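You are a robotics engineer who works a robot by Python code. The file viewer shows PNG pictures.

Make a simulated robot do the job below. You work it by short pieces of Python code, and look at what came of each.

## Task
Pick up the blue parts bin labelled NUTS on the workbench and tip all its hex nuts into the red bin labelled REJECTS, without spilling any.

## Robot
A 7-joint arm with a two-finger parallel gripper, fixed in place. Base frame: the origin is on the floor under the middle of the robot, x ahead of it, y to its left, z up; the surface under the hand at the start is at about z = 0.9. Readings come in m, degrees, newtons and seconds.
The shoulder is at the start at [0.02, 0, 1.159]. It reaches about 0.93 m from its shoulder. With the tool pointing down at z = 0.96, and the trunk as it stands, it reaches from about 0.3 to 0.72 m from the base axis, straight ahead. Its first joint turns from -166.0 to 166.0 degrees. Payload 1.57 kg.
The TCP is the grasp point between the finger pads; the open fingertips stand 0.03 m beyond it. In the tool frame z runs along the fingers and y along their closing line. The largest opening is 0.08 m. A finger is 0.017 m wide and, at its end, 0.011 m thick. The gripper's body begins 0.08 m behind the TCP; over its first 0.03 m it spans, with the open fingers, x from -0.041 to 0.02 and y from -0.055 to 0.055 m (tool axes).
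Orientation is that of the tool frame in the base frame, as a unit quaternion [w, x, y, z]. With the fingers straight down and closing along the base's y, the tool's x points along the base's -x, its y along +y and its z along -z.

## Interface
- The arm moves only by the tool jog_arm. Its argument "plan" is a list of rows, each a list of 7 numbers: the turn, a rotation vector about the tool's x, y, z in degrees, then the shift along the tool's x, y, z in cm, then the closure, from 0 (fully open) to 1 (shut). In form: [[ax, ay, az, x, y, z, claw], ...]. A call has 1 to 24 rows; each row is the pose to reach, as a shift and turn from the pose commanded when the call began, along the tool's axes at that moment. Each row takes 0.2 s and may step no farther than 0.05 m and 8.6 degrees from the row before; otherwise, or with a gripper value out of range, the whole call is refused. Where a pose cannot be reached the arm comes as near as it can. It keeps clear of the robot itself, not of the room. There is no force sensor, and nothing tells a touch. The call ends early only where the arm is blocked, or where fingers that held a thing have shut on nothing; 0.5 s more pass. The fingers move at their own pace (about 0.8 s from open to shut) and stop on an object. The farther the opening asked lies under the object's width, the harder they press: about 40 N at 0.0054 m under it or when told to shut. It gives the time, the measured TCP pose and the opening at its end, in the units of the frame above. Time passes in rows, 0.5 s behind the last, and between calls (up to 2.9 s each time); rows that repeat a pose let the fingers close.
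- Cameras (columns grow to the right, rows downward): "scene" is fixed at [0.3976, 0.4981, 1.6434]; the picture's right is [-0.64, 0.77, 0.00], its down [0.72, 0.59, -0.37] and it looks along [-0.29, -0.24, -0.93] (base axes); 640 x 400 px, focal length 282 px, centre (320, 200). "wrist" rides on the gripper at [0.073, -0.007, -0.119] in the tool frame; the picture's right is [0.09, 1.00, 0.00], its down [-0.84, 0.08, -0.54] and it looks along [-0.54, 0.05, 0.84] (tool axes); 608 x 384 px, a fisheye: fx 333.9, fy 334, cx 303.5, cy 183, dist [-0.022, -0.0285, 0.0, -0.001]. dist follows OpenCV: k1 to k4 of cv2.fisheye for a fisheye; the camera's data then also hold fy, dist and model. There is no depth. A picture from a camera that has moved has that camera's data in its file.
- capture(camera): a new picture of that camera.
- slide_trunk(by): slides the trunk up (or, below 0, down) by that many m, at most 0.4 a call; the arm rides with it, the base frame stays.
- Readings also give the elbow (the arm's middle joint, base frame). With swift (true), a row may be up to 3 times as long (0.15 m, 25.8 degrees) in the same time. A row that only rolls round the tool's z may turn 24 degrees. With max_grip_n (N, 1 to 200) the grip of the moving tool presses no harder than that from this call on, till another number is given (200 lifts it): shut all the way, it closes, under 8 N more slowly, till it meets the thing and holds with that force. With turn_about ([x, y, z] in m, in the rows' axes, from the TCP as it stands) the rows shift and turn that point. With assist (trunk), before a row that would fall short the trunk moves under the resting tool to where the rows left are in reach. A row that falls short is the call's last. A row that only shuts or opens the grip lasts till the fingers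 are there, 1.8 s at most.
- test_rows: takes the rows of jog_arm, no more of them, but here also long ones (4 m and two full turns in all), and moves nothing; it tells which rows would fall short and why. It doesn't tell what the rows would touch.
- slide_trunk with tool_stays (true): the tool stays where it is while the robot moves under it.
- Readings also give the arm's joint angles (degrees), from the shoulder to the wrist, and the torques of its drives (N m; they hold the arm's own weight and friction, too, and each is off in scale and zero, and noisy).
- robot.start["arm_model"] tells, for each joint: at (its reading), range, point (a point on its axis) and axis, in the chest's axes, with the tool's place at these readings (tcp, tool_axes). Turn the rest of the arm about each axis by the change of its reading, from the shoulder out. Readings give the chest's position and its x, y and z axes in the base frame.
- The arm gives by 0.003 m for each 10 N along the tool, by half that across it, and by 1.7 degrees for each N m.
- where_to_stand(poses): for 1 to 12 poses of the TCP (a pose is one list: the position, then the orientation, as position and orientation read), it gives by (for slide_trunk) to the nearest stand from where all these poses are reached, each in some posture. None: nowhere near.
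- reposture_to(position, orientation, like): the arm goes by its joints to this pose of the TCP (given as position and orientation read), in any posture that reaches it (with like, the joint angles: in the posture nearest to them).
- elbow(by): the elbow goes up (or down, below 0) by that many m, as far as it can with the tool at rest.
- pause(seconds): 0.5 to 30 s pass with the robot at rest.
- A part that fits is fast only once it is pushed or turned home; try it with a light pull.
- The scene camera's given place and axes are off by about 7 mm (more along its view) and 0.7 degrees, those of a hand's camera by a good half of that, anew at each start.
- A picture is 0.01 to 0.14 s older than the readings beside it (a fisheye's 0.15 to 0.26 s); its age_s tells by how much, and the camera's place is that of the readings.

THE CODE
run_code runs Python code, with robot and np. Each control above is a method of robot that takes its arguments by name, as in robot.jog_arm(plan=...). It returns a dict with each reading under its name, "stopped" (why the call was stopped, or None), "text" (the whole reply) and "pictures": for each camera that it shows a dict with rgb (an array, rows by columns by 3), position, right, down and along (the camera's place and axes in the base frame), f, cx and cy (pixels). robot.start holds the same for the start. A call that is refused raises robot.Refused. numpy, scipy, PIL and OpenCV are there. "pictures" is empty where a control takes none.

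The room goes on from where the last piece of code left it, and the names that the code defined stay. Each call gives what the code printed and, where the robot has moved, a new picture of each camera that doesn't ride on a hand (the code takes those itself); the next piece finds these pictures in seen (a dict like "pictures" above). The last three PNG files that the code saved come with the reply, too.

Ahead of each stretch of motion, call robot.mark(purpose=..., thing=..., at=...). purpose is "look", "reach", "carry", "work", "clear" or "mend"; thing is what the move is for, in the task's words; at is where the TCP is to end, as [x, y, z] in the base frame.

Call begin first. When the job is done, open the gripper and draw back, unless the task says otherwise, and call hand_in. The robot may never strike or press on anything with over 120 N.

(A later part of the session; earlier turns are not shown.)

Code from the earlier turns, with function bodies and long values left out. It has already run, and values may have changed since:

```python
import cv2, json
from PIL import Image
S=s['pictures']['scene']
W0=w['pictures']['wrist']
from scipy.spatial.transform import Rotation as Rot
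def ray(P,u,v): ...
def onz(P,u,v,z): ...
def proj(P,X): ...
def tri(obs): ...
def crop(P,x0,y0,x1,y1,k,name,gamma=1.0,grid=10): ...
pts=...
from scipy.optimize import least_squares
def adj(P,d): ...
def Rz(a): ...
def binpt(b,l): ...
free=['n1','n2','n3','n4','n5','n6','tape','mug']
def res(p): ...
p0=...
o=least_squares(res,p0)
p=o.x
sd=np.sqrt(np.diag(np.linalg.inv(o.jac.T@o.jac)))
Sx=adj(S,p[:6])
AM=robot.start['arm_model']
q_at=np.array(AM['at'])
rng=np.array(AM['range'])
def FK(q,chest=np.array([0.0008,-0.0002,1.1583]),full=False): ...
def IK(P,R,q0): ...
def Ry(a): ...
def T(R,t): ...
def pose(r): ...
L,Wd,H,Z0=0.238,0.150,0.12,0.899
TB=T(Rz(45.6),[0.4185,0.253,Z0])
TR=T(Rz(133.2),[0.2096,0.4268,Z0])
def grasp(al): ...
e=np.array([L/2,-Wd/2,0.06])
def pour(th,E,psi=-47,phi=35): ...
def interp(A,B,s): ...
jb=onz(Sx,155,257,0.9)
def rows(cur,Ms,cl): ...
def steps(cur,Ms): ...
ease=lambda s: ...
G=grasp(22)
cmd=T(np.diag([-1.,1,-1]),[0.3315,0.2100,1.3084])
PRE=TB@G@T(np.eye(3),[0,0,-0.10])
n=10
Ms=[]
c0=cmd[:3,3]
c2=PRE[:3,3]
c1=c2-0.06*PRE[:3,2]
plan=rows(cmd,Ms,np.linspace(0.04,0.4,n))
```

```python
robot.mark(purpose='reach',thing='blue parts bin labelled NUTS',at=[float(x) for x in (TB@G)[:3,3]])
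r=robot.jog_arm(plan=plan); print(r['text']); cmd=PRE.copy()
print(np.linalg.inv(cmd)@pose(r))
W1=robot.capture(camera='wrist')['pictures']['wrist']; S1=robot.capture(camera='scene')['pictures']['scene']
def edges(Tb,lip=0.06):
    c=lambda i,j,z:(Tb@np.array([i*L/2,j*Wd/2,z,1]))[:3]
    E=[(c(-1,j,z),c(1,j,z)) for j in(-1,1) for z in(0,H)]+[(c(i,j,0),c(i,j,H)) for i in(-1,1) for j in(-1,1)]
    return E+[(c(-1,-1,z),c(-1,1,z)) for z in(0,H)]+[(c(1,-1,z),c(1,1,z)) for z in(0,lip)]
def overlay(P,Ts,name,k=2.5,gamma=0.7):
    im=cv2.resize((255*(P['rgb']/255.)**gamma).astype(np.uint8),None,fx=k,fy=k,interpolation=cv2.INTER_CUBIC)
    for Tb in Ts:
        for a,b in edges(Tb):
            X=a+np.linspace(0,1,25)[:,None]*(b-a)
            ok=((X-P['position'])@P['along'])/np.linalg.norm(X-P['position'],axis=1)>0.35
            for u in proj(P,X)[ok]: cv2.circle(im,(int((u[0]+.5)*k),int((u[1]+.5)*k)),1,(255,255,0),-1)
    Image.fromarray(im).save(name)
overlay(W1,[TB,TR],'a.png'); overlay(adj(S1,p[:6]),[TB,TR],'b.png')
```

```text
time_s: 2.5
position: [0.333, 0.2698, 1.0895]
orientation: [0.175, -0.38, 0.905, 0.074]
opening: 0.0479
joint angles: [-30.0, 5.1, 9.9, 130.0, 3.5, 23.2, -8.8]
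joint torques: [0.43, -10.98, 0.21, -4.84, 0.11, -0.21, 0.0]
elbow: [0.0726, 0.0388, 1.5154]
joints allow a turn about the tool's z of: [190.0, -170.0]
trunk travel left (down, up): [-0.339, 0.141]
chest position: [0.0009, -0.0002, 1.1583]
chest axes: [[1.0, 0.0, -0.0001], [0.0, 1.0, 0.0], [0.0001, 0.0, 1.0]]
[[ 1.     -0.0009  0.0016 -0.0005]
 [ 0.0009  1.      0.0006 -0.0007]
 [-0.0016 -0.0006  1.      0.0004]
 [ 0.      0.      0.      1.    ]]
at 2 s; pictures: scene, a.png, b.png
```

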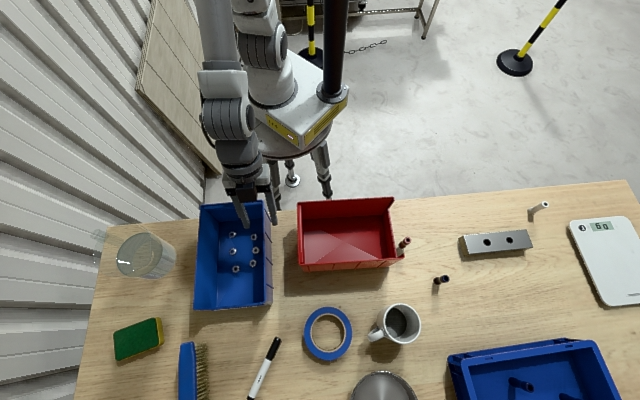

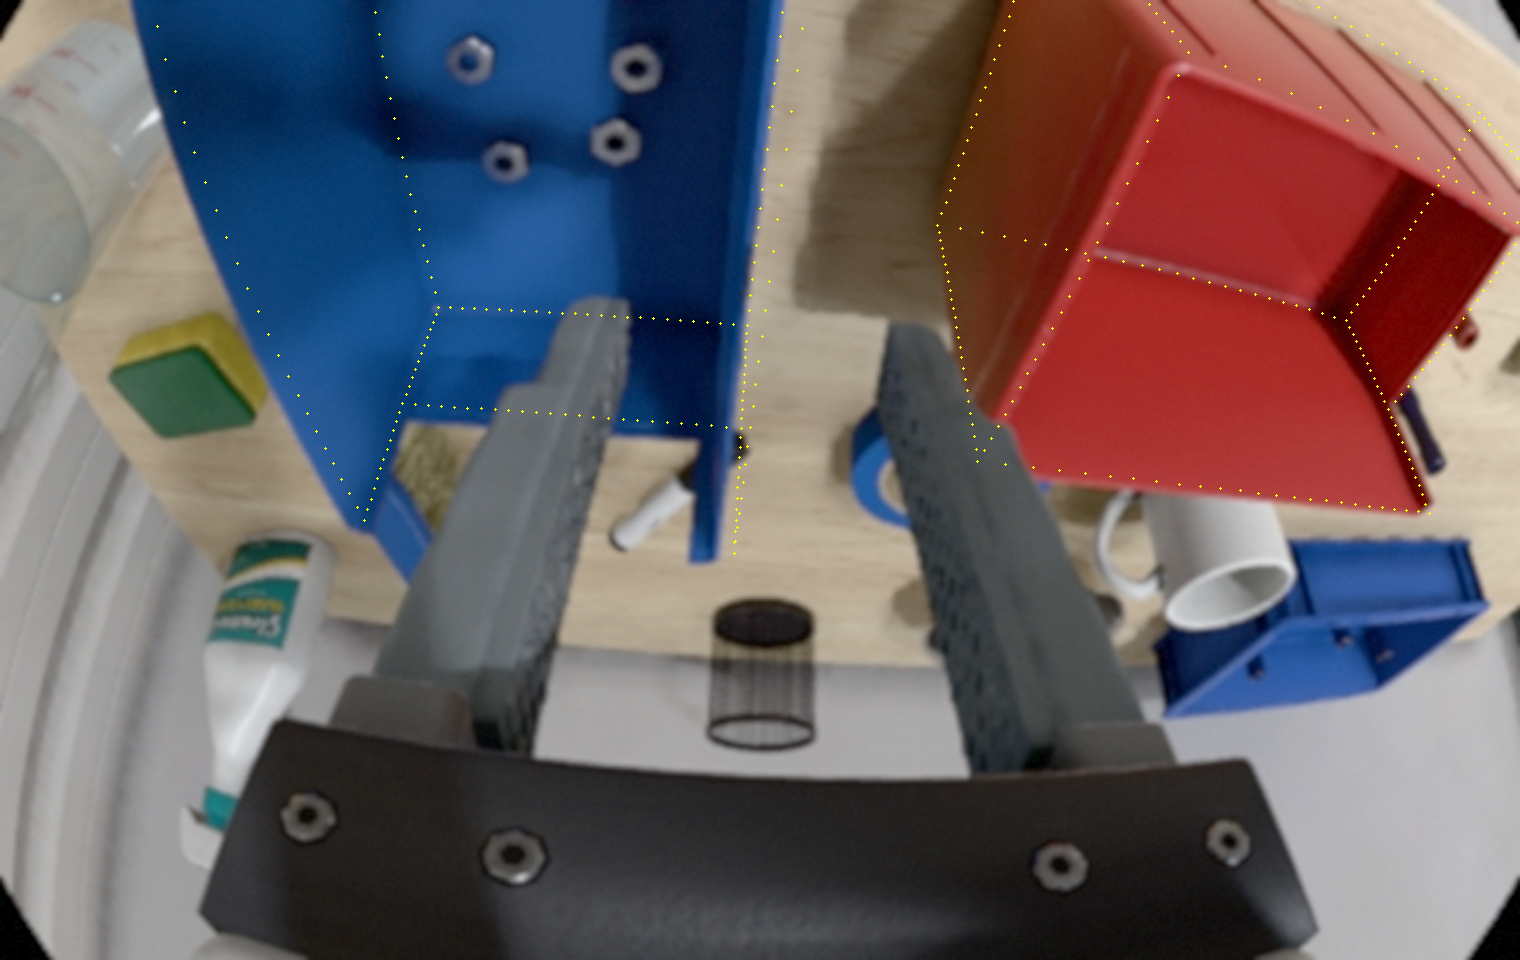

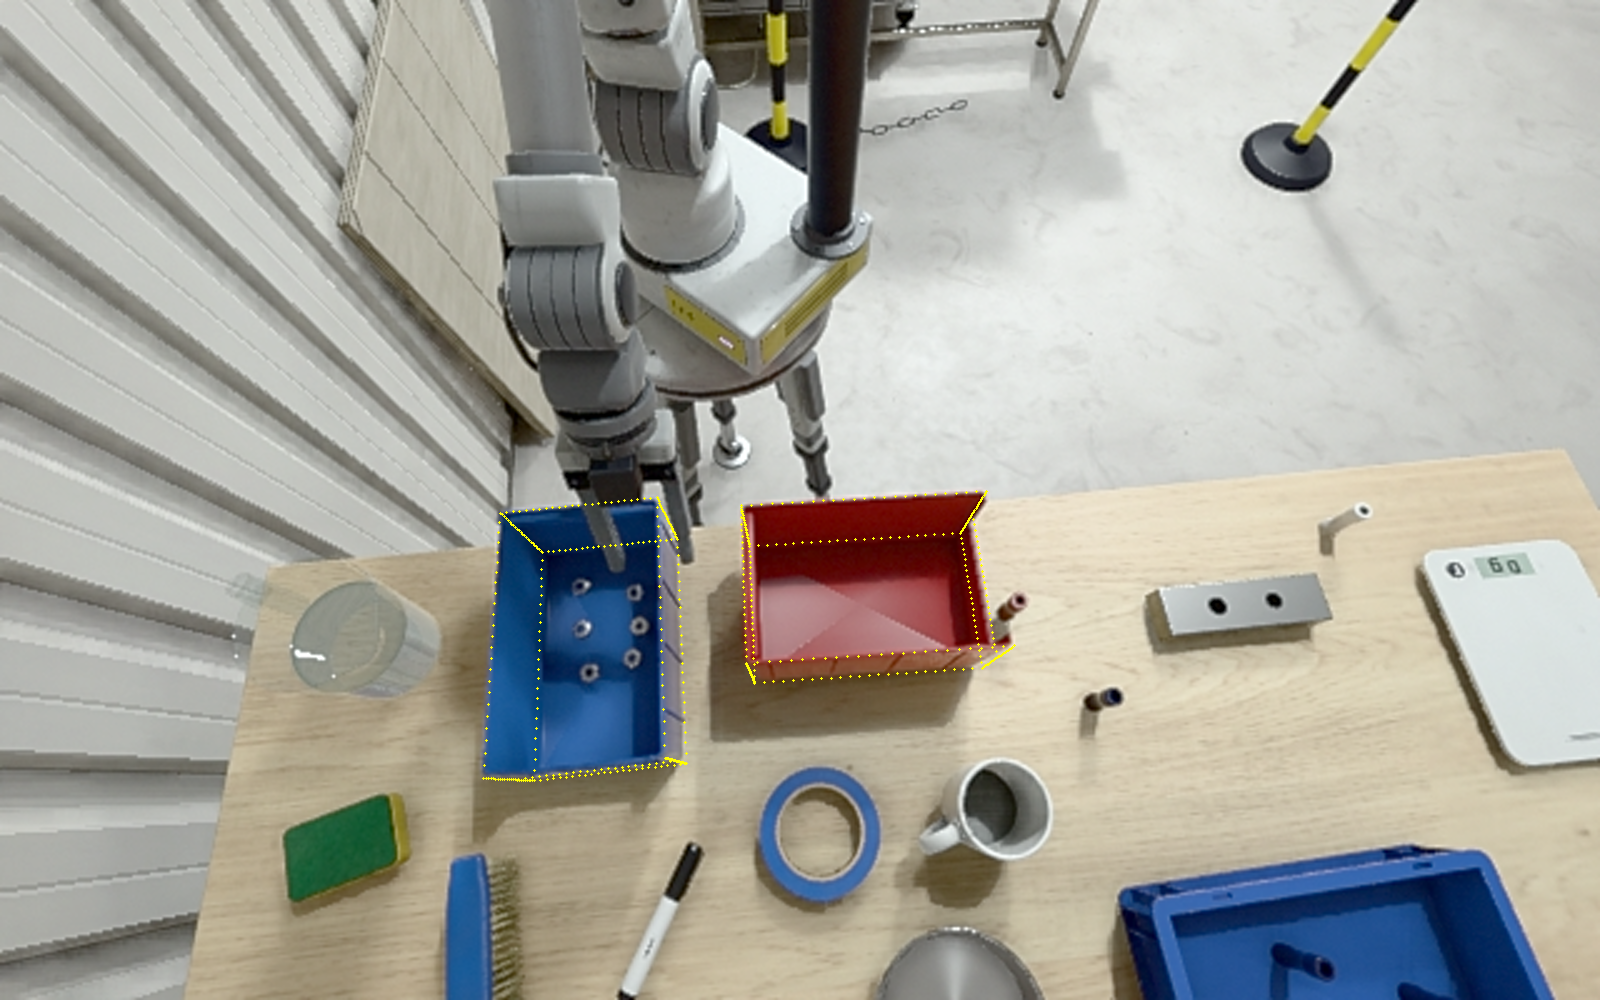

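```python
crop(W1,210,100,400,240,8,'a.png',0.6)
crop(W1,120,0,330,220,5,'b.png',0.6)
crop(W1,370,0,608,220,5,'c.png',0.7)
```

```text
at 2 s; pictures: a.png, b.png, c.png
```

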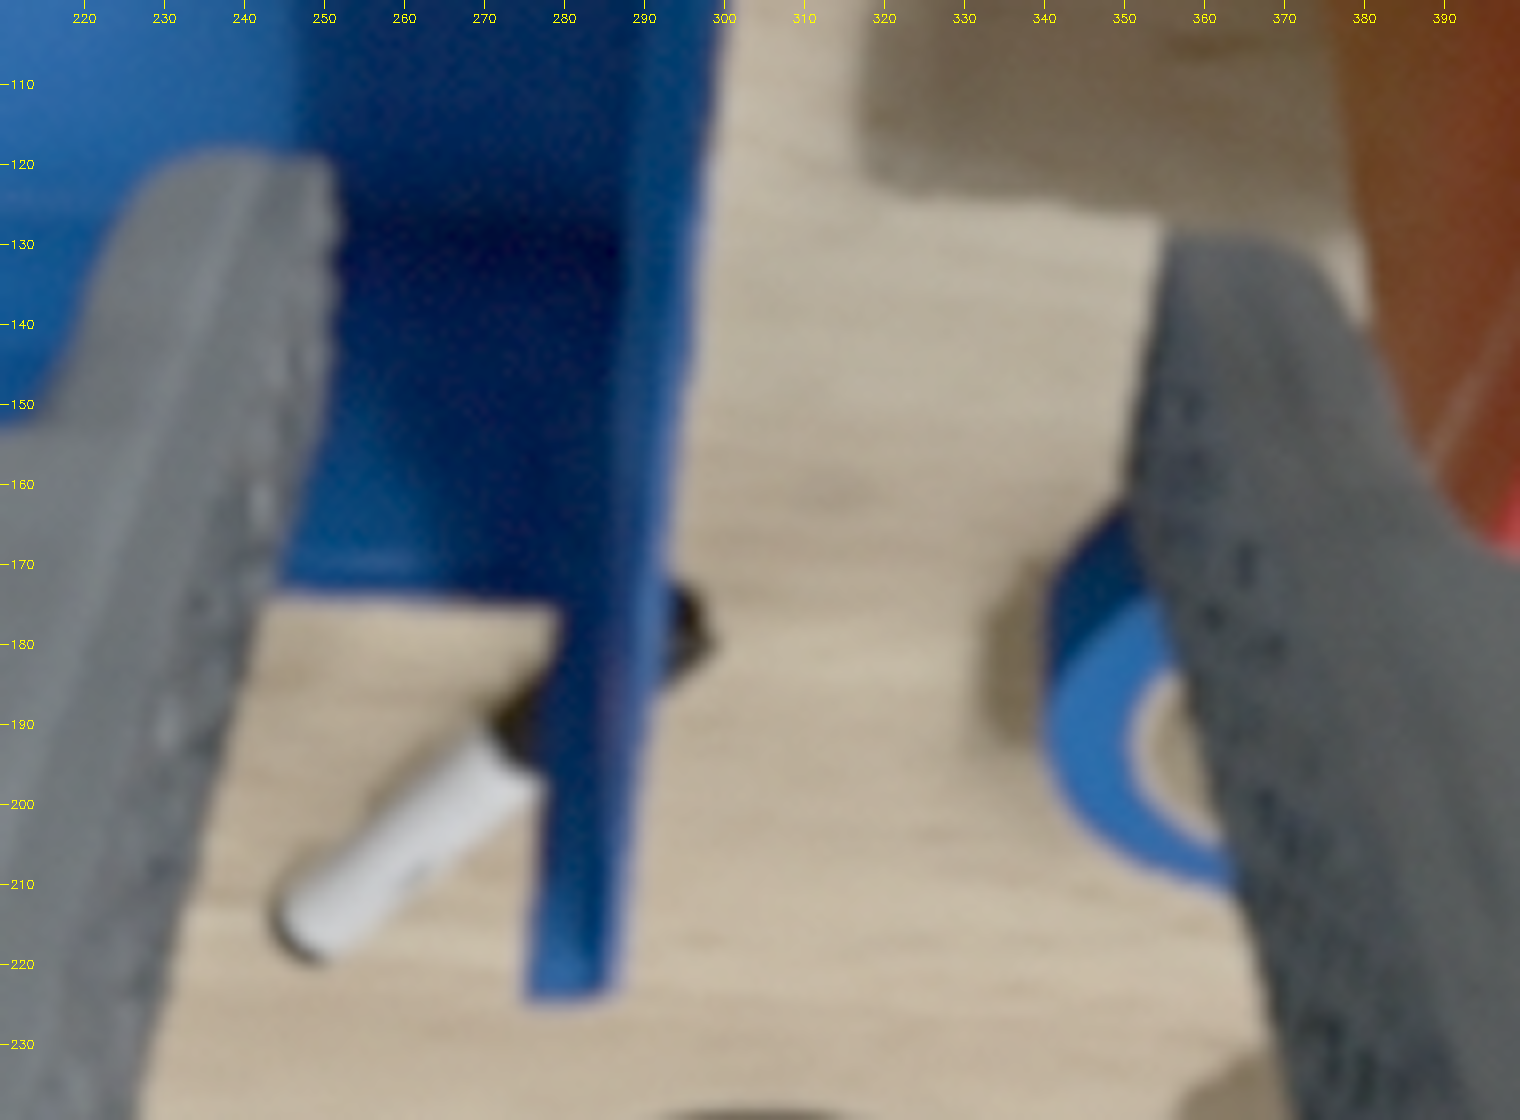

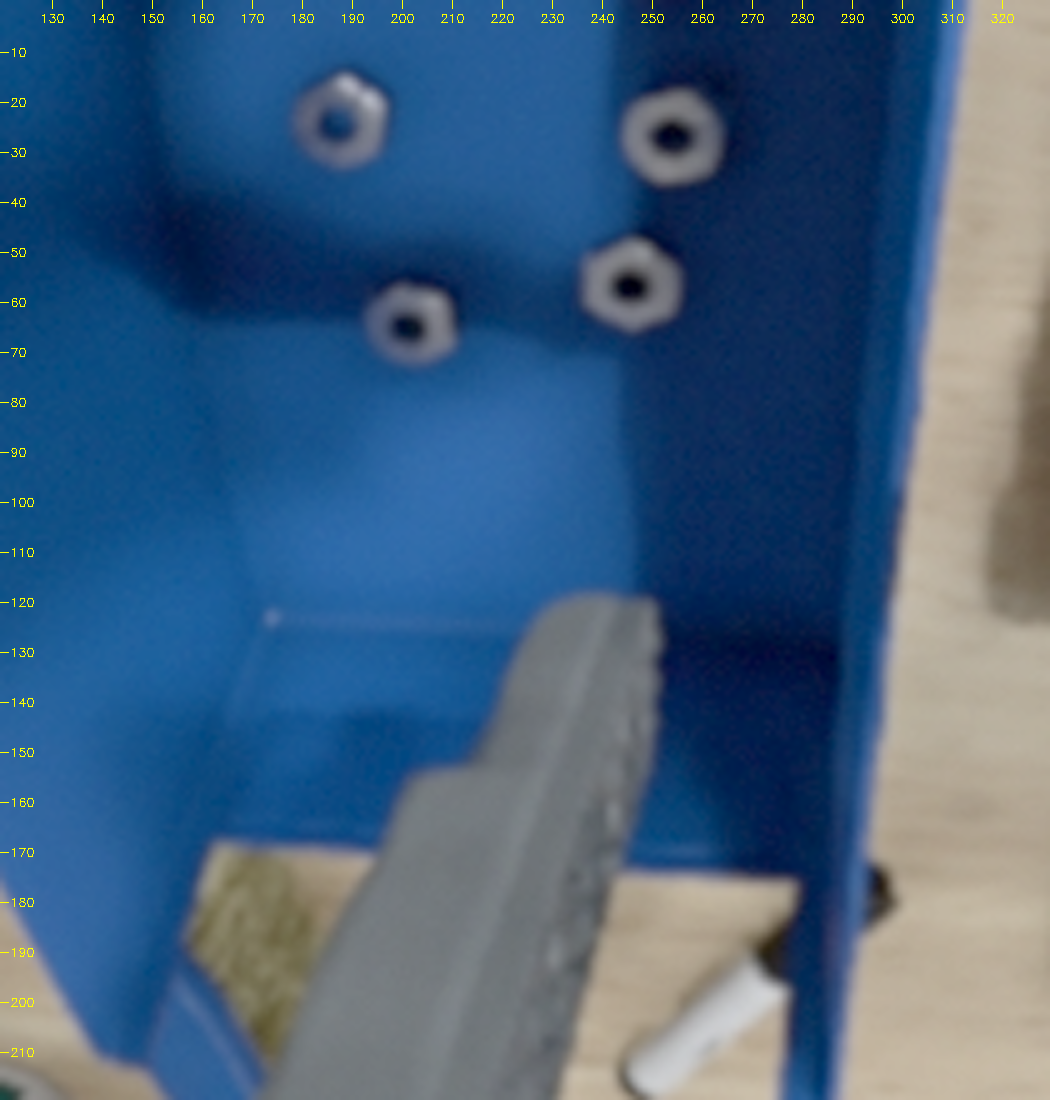

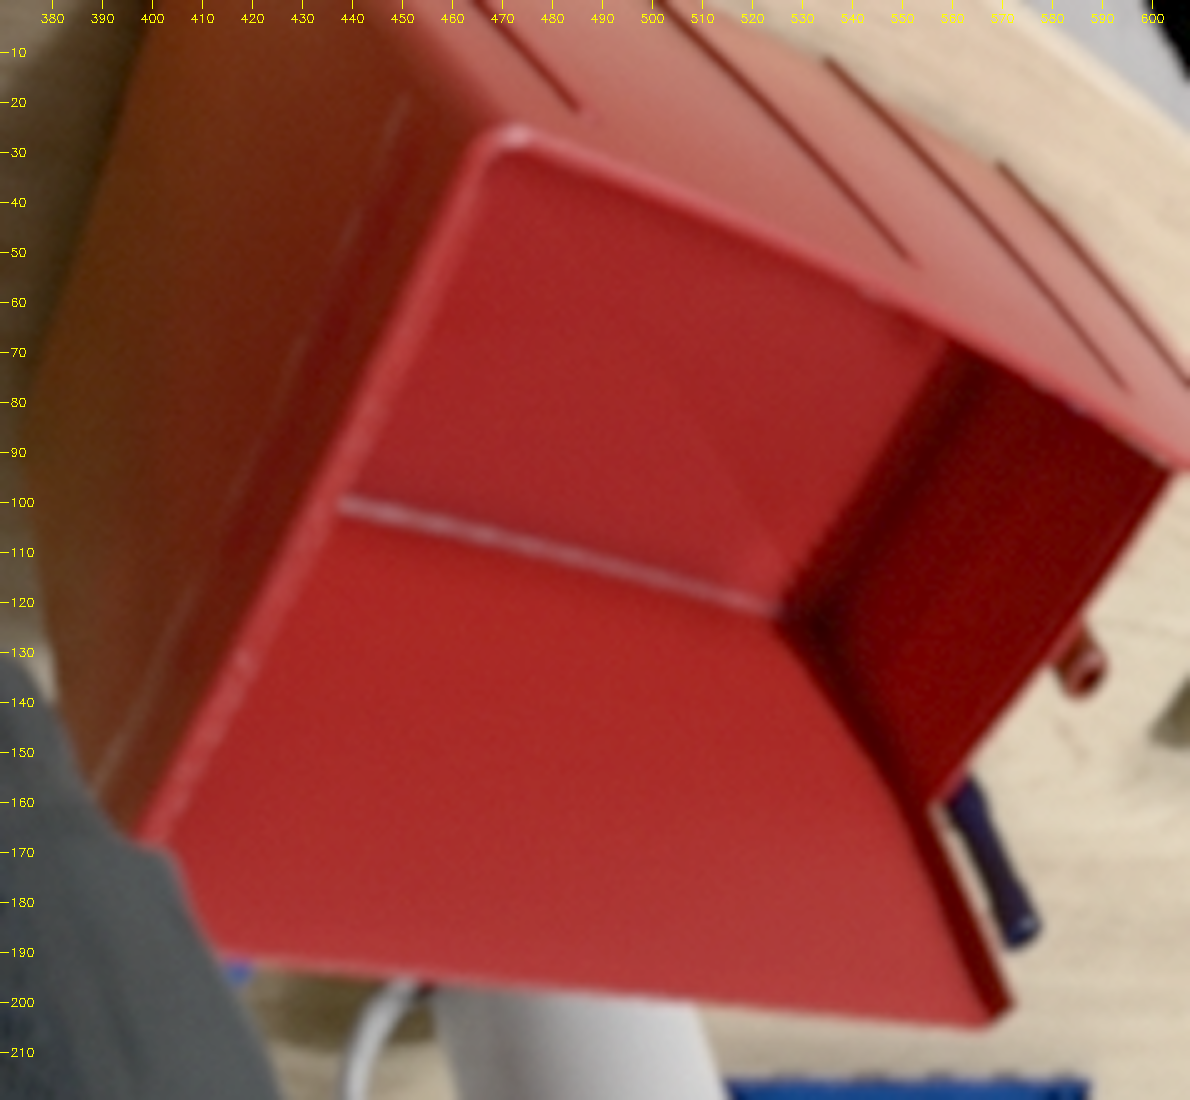

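```python
T0=pose(robot.start); T1=pose(r)
def adjw(P,Tt,d): return adj(P,np.r_[Tt[:3,:3]@d[:3],Tt[:3,:3]@d[3:6]])
w1={'n3':(187,24.5),'n4':(254.2,27.2),'n5':(245.8,57.2),'n6':(201,65.3),'mug':(491.5,237.6)}
def linedist(P,a,b,uv):
    n_=np.cross(a-P['position'],b-P['position']); n_/=np.linalg.norm(n_); return ray(P,*uv)@n_*P['f']
def res2(p):
    Sx=adj(S,p[0:6]);Wx=adjw(W0,T0,p[6:12]);Wy=adjw(W1,T1,p[6:12]);B=p[12:15];Rr=p[15:18];L,Wd,zt,z0=p[18:22]
    r=list(p[0:3]/0.006)+list(p[3:6]/0.5)+list(p[6:9]/0.003)+list(p[9:12]/0.35)
    c=lambda b,i,j:binpt(b,[i*L/2,j*Wd/2,zt])
    for P,X,uv in [(Sx,c(B,-1,-1),(200,204.7)),(Sx,c(B,-1,1),(262.8,199.3)),(Sx,c(B,1,-1),(192.6,310)),(Sx,c(B,1,1),(265.5,304)),
      (Sx,c(Rr,-1,1),(296.8,202)),(Sx,c(Rr,-1,-1),(298.3,264.8)),(Sx,c(Rr,1,1),(393.5,196.3)),(Sx,c(Rr,1,-1),(404,257.3)),
      (Wx,c(B,-1,-1),(226,94)),(Wx,c(B,-1,1),(312.5,15.5)),(Wx,c(B,1,-1),(338.5,209.5)),(Wx,c(Rr,-1,-1),(438.7,83.8)),(Wx,c(Rr,1,-1),(549.5,11.5)),
      (Wy,c(B,1,1),(287,224.5)),(Wy,c(B,1,-1),(139,211.5)),(Wy,c(Rr,1,-1),(568.5,206))]:
        r+=list((proj(P,X)[0]-uv)/0.8)
    for uv in((313.3,0),(301,100),(292.5,170)): r.append(linedist(Wy,c(B,1,1),c(B,-1,1),uv)/0.8)
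    r.append((proj(Wy,(T1@[0.007,0,0.03,1])[:3])[0][0]-303)/1.0)
    for i,k in enumerate(free):
        X=p[22+3*i:25+3*i]
        r+=list((proj(Sx,X)[0]-pts[k][0])/0.5)+list((proj(Wx,X)[0]-pts[k][1])/0.5)
        if k in w1: r+=list((proj(Wy,X)[0]-w1[k])/0.7)
        if k[0]=='n': r.append((X[2]-z0)/0.0003)
    return np.array(r)
o=least_squares(res2,p,loss='soft_l1'); p2=o.x; sd=np.sqrt(np.diag(np.linalg.inv(o.jac.T@o.jac)))
print(p2[:12]);print(p2[12:22]);print(sd[12:22]);print(np.round(o.fun,1))
TBold=TB.copy();Gold=G.copy()
L,Wd=p2[18:20]; Z0=p2[21]-0.009; H=p2[20]-Z0
TB=T(Rz(p2[14]),[p2[12],p2[13],Z0]); TR=T(Rz(p2[17]),[p2[15],p2[16],Z0]); G=grasp(22)
print(H,np.linalg.inv(TBold@Gold)@TB@G)
overlay(adjw(W1,T1,p2[6:12]),[TB,TR],'a.png')
```

```text
[ 0.0003 -0.0048  0.0029 -0.461   0.3655 -0.0433 -0.0012  0.0001  0.0007 -0.4479  0.1552  0.0572]
[  0.4209   0.252   45.3053   0.2138   0.4242 133.3034   0.2339   0.148    1.0235   0.9165]
[0.0013 0.0016 0.3247 0.0011 0.0022 0.4316 0.0019 0.0012 0.0023 0.0028]
[ 0.1 -0.8  0.5 -0.9  0.7 -0.1 -0.4  0.   0.2 -1.3  0.4  0.2 -0.1  0.6 -0.5 -0.   0.5  0.6 -0.5 -1.6 -0.7  0.2  0.4  0.1  0.2 -0.2  1.   0.5 -2.8
 -0.1  1.7  1.7 -2.9 -2.4 -1.9  0.1  0.4 -1.6 -0.2  0.4  0.8 -0.2 -0.2  0.5  0.   0.  -0.5 -0.1  0.  -0.1  0.   0.1 -0.   0.5 -0.1 -0.2  0.2  0.
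  0.3  0.2  0.6  0.4 -0.3 -0.7  0.1 -0.2 -0.1  0.   0.4  0.3 -0.2  0.  -0.2 -0.4  0.1  0.1  0.1  0.1 -0.1 -0.1 -0.2  0.5 -0.  -0.2 -0.1 -0.  -0.3
  0.1  0.2 -0.2 -0.  -0.1  0.5 -0.5 -1.   0.1]
0.11603455436619226 [[ 1.     -0.0048  0.     -0.0029]
 [ 0.0048  1.     -0.0019 -0.0034]
 [ 0.      0.0019  1.     -0.0037]
 [ 0.      0.      0.      1.    ]]
at 2 s; pictures: a.png
```

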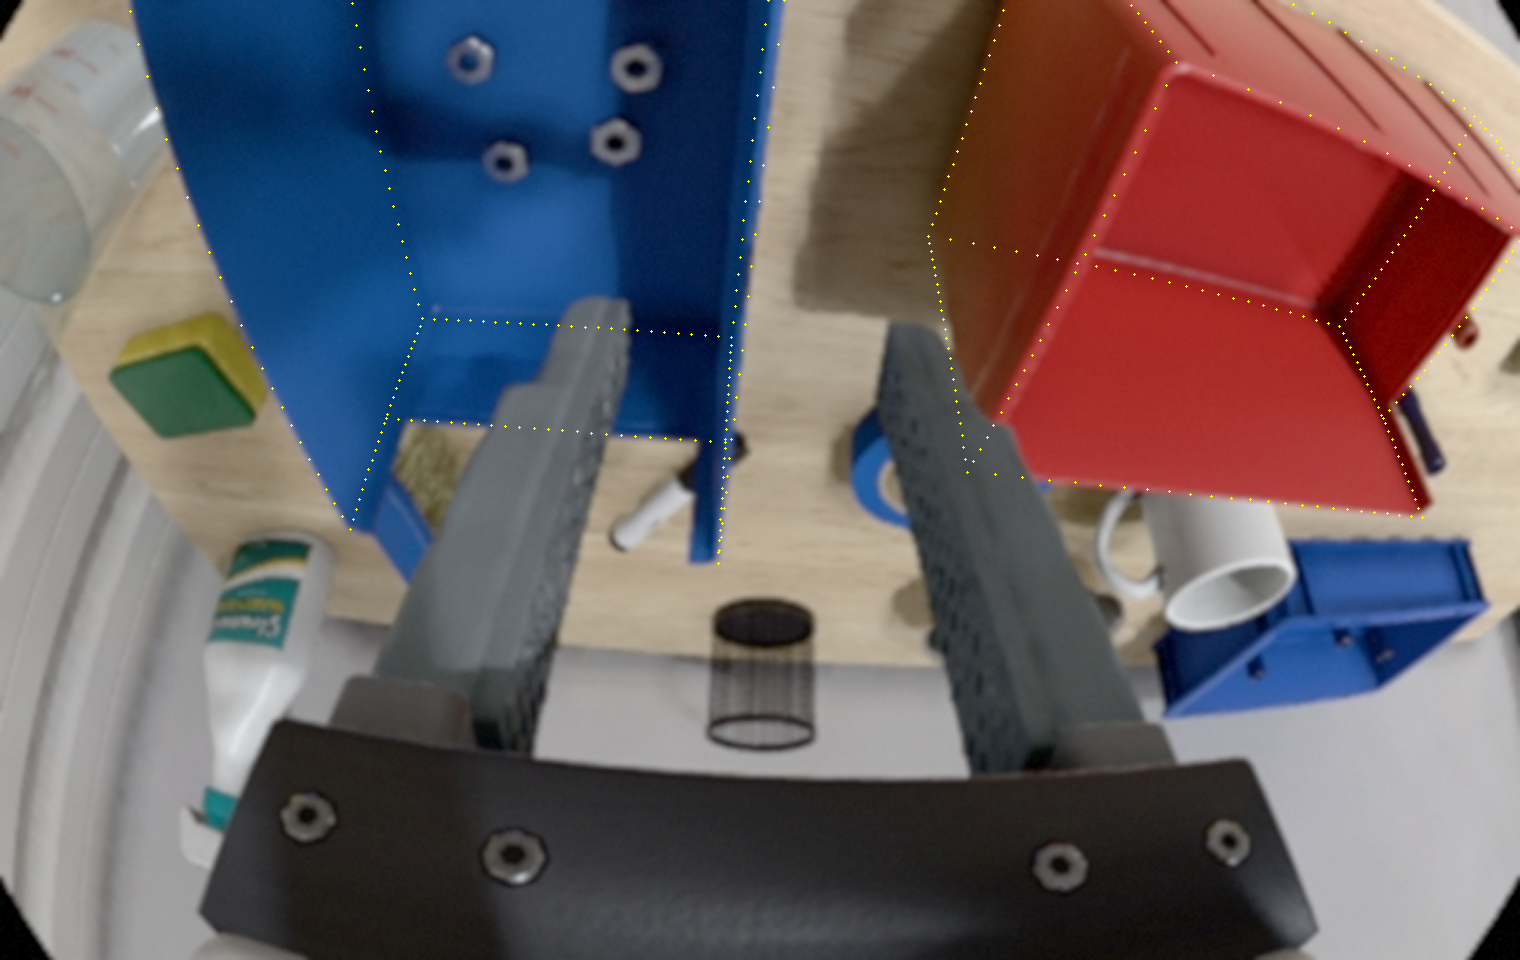

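```python
Z0=0.900;H=p2[20]-Z0
TB[2,3]=Z0;TR[2,3]=Z0;G=grasp(22);G[1,3]=Wd/2-0.0018;G[0,3]=-0.010
e=np.array([L/2,-Wd/2,0.066])
GR=TB@G
n=6; Ms=[interp(cmd,GR,s_) for s_ in ease(np.arange(1,n+1)/n)]+[GR]
cl=list(np.linspace(0.42,0.68,n))+[1.0]
robot.mark(purpose='reach',thing='blue parts bin labelled NUTS',at=[float(x) for x in GR[:3,3]])
r=robot.jog_arm(plan=rows(cmd,Ms,cl)); print(r['text']); cmd=GR.copy(); rg=r
print(np.linalg.inv(cmd)@pose(r))
def look(r,Tb=None):
    Wn=robot.capture(camera='wrist')['pictures']['wrist']; Sn=robot.capture(camera='scene')['pictures']['scene']
    Tb=pose(r)@np.linalg.inv(G) if Tb is None else Tb
    Wn=adjw(Wn,pose(r),p2[6:12]);Sn=adj(Sn,p2[:6])
    overlay(Wn,[Tb,TR],'a.png'); overlay(Sn,[Tb,TR],'b.png'); return Wn,Sn
edges.__defaults__=(0.066,)
W2,S2=look(r)
```

```text
time_s: 4.6
position: [0.363, 0.2945, 1.0018]
orientation: [0.178, -0.378, 0.906, 0.067]
opening: 0.0025
joint angles: [-36.2, 21.1, 4.3, 127.4, -1.8, 9.8, -3.6]
joint torques: [0.29, -13.44, -0.5, -4.02, 0.12, -0.08, 0.12]
elbow: [0.1509, 0.0955, 1.4829]
joints allow a turn about the tool's z of: [240.0, -230.0]
trunk travel left (down, up): [-0.339, 0.141]
chest position: [0.0007, -0.0001, 1.1583]
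chest axes: [[1.0, 0.0, 0.0002], [0.0, 1.0, -0.0001], [-0.0002, 0.0001, 1.0]]
[[ 1.      0.0024  0.0015  0.0003]
 [-0.0024  0.9999 -0.0132 -0.0011]
 [-0.0015  0.0132  0.9999 -0.0005]
 [ 0.      0.      0.      1.    ]]
at 5 s; pictures: scene, a.png, b.png
```

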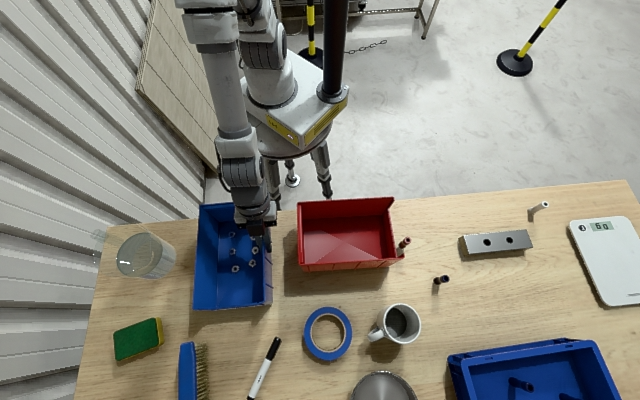

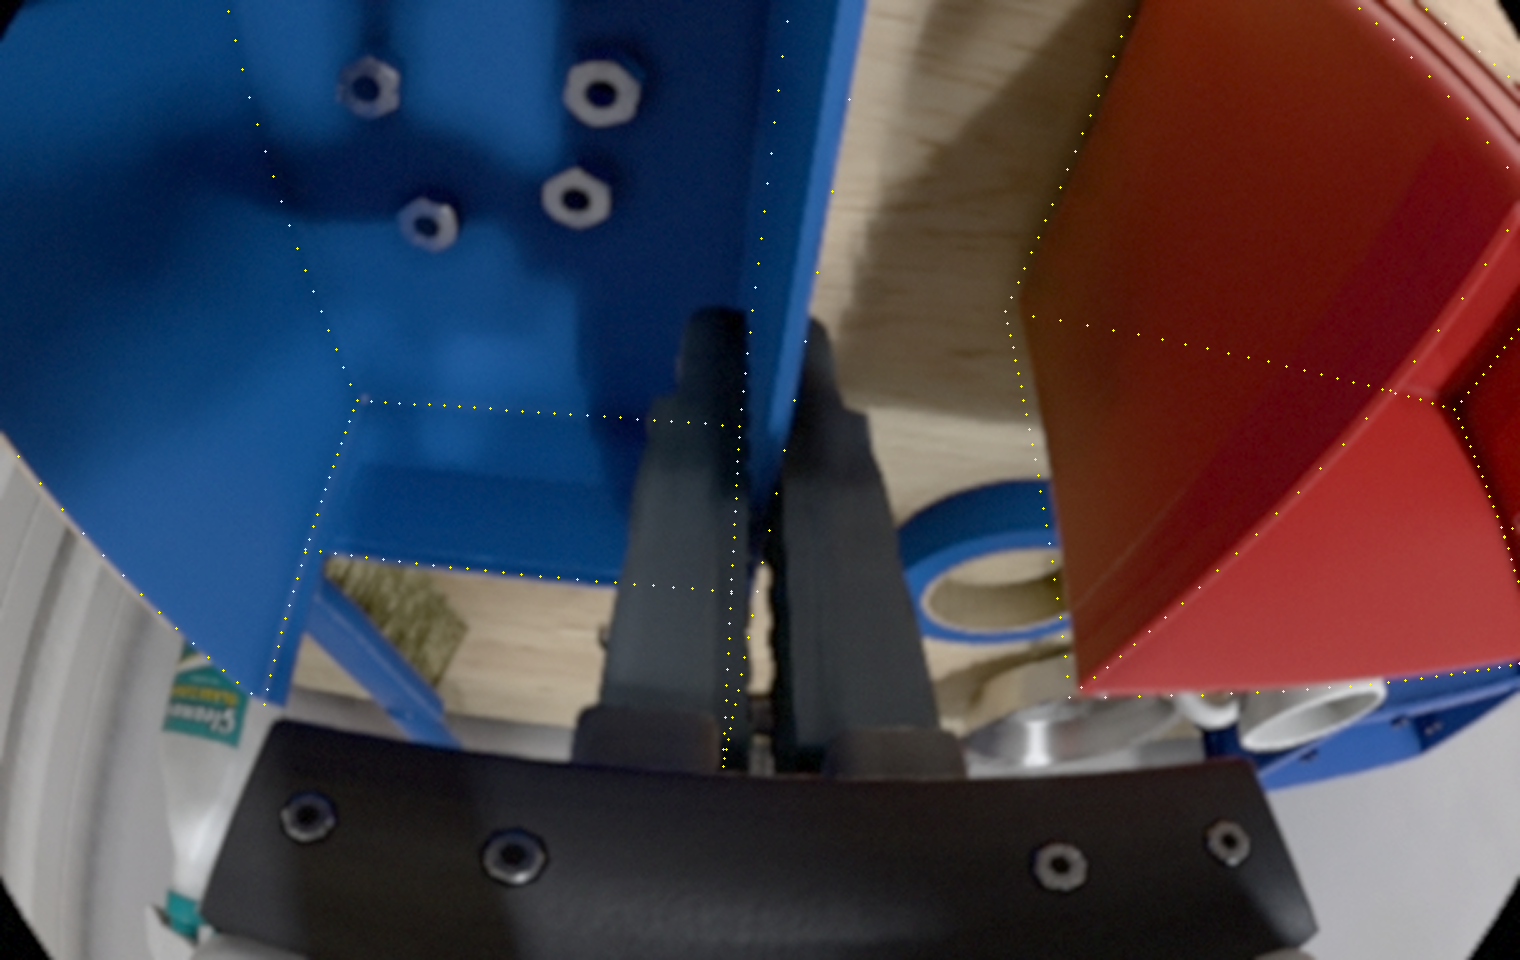

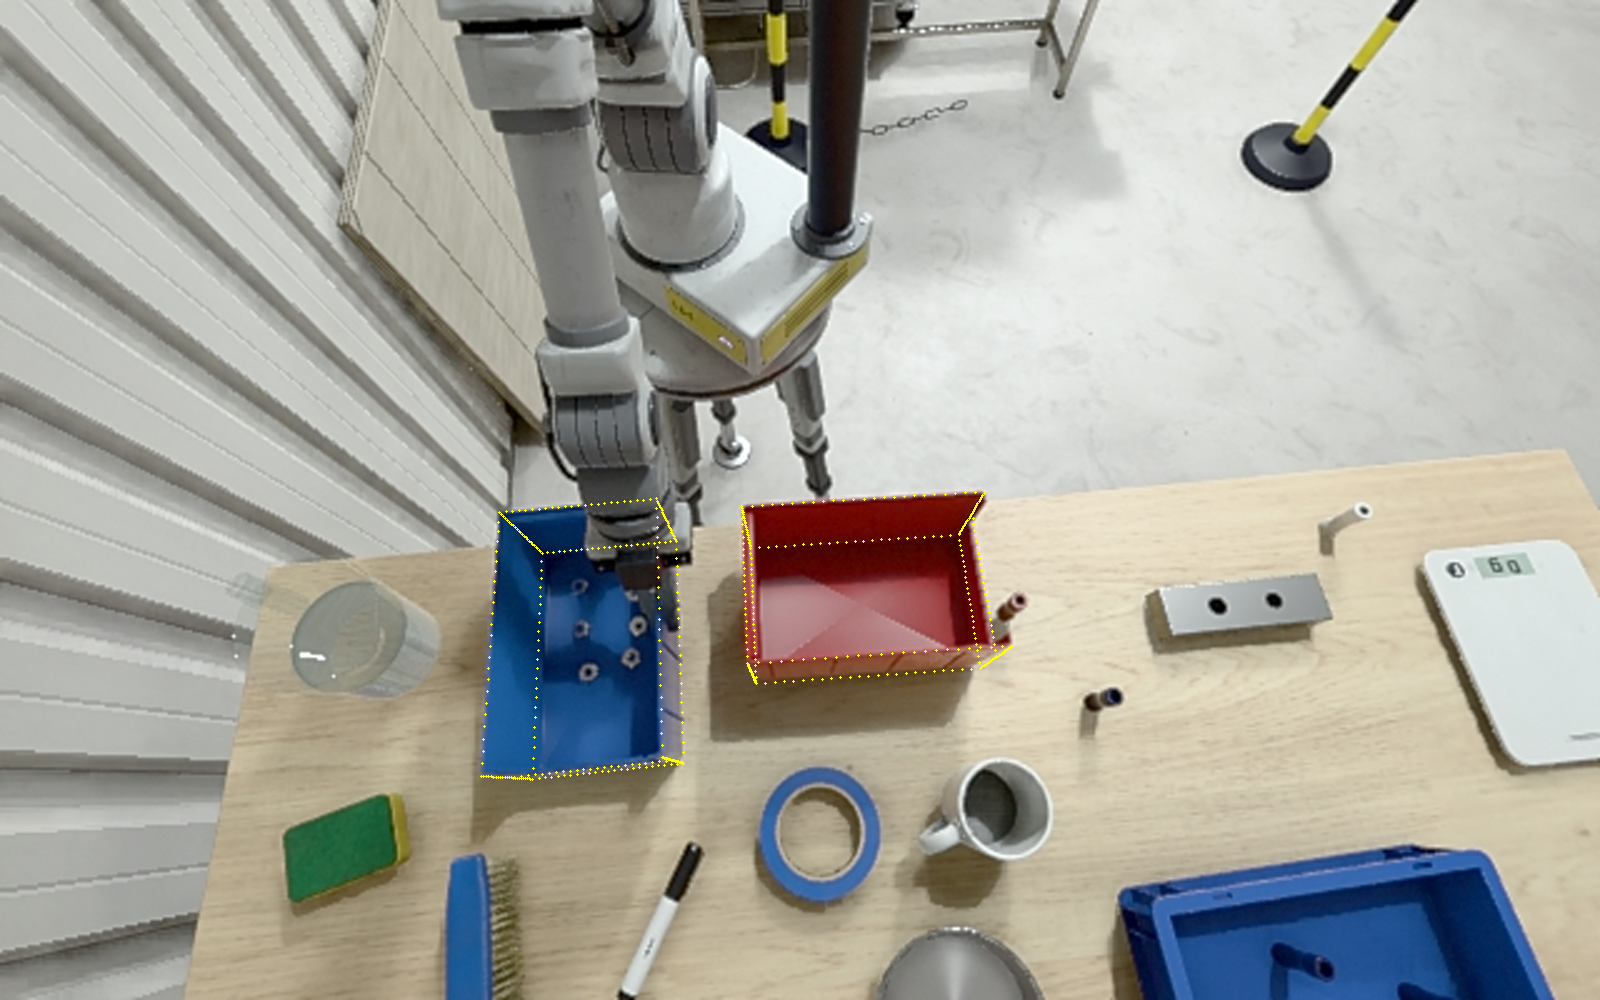

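```python
from scipy.spatial import cKDTree
def surf(d=0.005):
    xs=np.linspace(-L/2,L/2,int(L/d));ys=np.linspace(-Wd/2,Wd/2,int(Wd/d));zs=np.linspace(0,H,int(H/d));zl=np.linspace(0,0.066,14)
    g=lambda a,b,c:np.stack(np.meshgrid(a,b,c),-1).reshape(-1,3)
    return np.vstack([g(xs,[-Wd/2,Wd/2],zs),g([-L/2],ys,zs),g([L/2],ys,zl),g(xs,ys,[0])])
SP=surf(); app=lambda M,X:X@M[:3,:3].T+M[:3,3]
tree=cKDTree(app(TR,SP))
clear=lambda Tb:tree.query(app(Tb,SP))[0].min()
UP=T(np.eye(3),[-0.012,0.016,0.16])@GR
n=8; Ms=[]
for s_ in ease(np.arange(1,n+1)/n):
    M=GR.copy(); M[:3,3]+=np.array([-0.012*s_**3,0.016*s_**3,0.16*s_]); Ms.append(M)
print([round(clear(M@np.linalg.inv(G)),3) for M in Ms])
PSI,PHI=-52,38
Exy=(TR@[0.022,0.006,0,1])[:2]
P30=pour(30,[*Exy,1.105],PSI,PHI)@G
robot.mark(purpose='carry',thing='blue parts bin labelled NUTS',at=[float(x) for x in P30[:3,3]])
r=robot.jog_arm(plan=rows(cmd,Ms,1.0)); print(r['text']); cmd=Ms[-1].copy()
print(np.linalg.inv(cmd)@pose(r))
W3,S3=look(r)
```

```text
[np.float64(0.075), np.float64(0.075), np.float64(0.074), np.float64(0.072), np.float64(0.069), np.float64(0.064), np.float64(0.065), np.float64(0.066)]
time_s: 6.8
position: [0.3503, 0.3123, 1.1619]
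orientation: [0.178, -0.377, 0.906, 0.073]
opening: 0.0025
joint angles: [-33.5, 4.2, 9.9, 116.7, 0.0, 37.0, -1.9]
joint torques: [-0.21, -14.36, -0.05, -6.5, -0.14, -0.51, -0.06]
elbow: [0.0682, 0.036, 1.5161]
joints allow a turn about the tool's z of: [170.0, -170.0]
trunk travel left (down, up): [-0.339, 0.141]
chest position: [0.0009, -0.0001, 1.1583]
chest axes: [[1.0, 0.0, -0.0001], [0.0, 1.0, -0.0001], [0.0001, 0.0001, 1.0]]
[[ 1.     -0.0016 -0.0032 -0.0004]
 [ 0.0016  1.     -0.0027  0.0006]
 [ 0.0032  0.0027  1.     -0.0003]
 [ 0.      0.      0.      1.    ]]
at 7 s; pictures: scene, a.png, b.png
```

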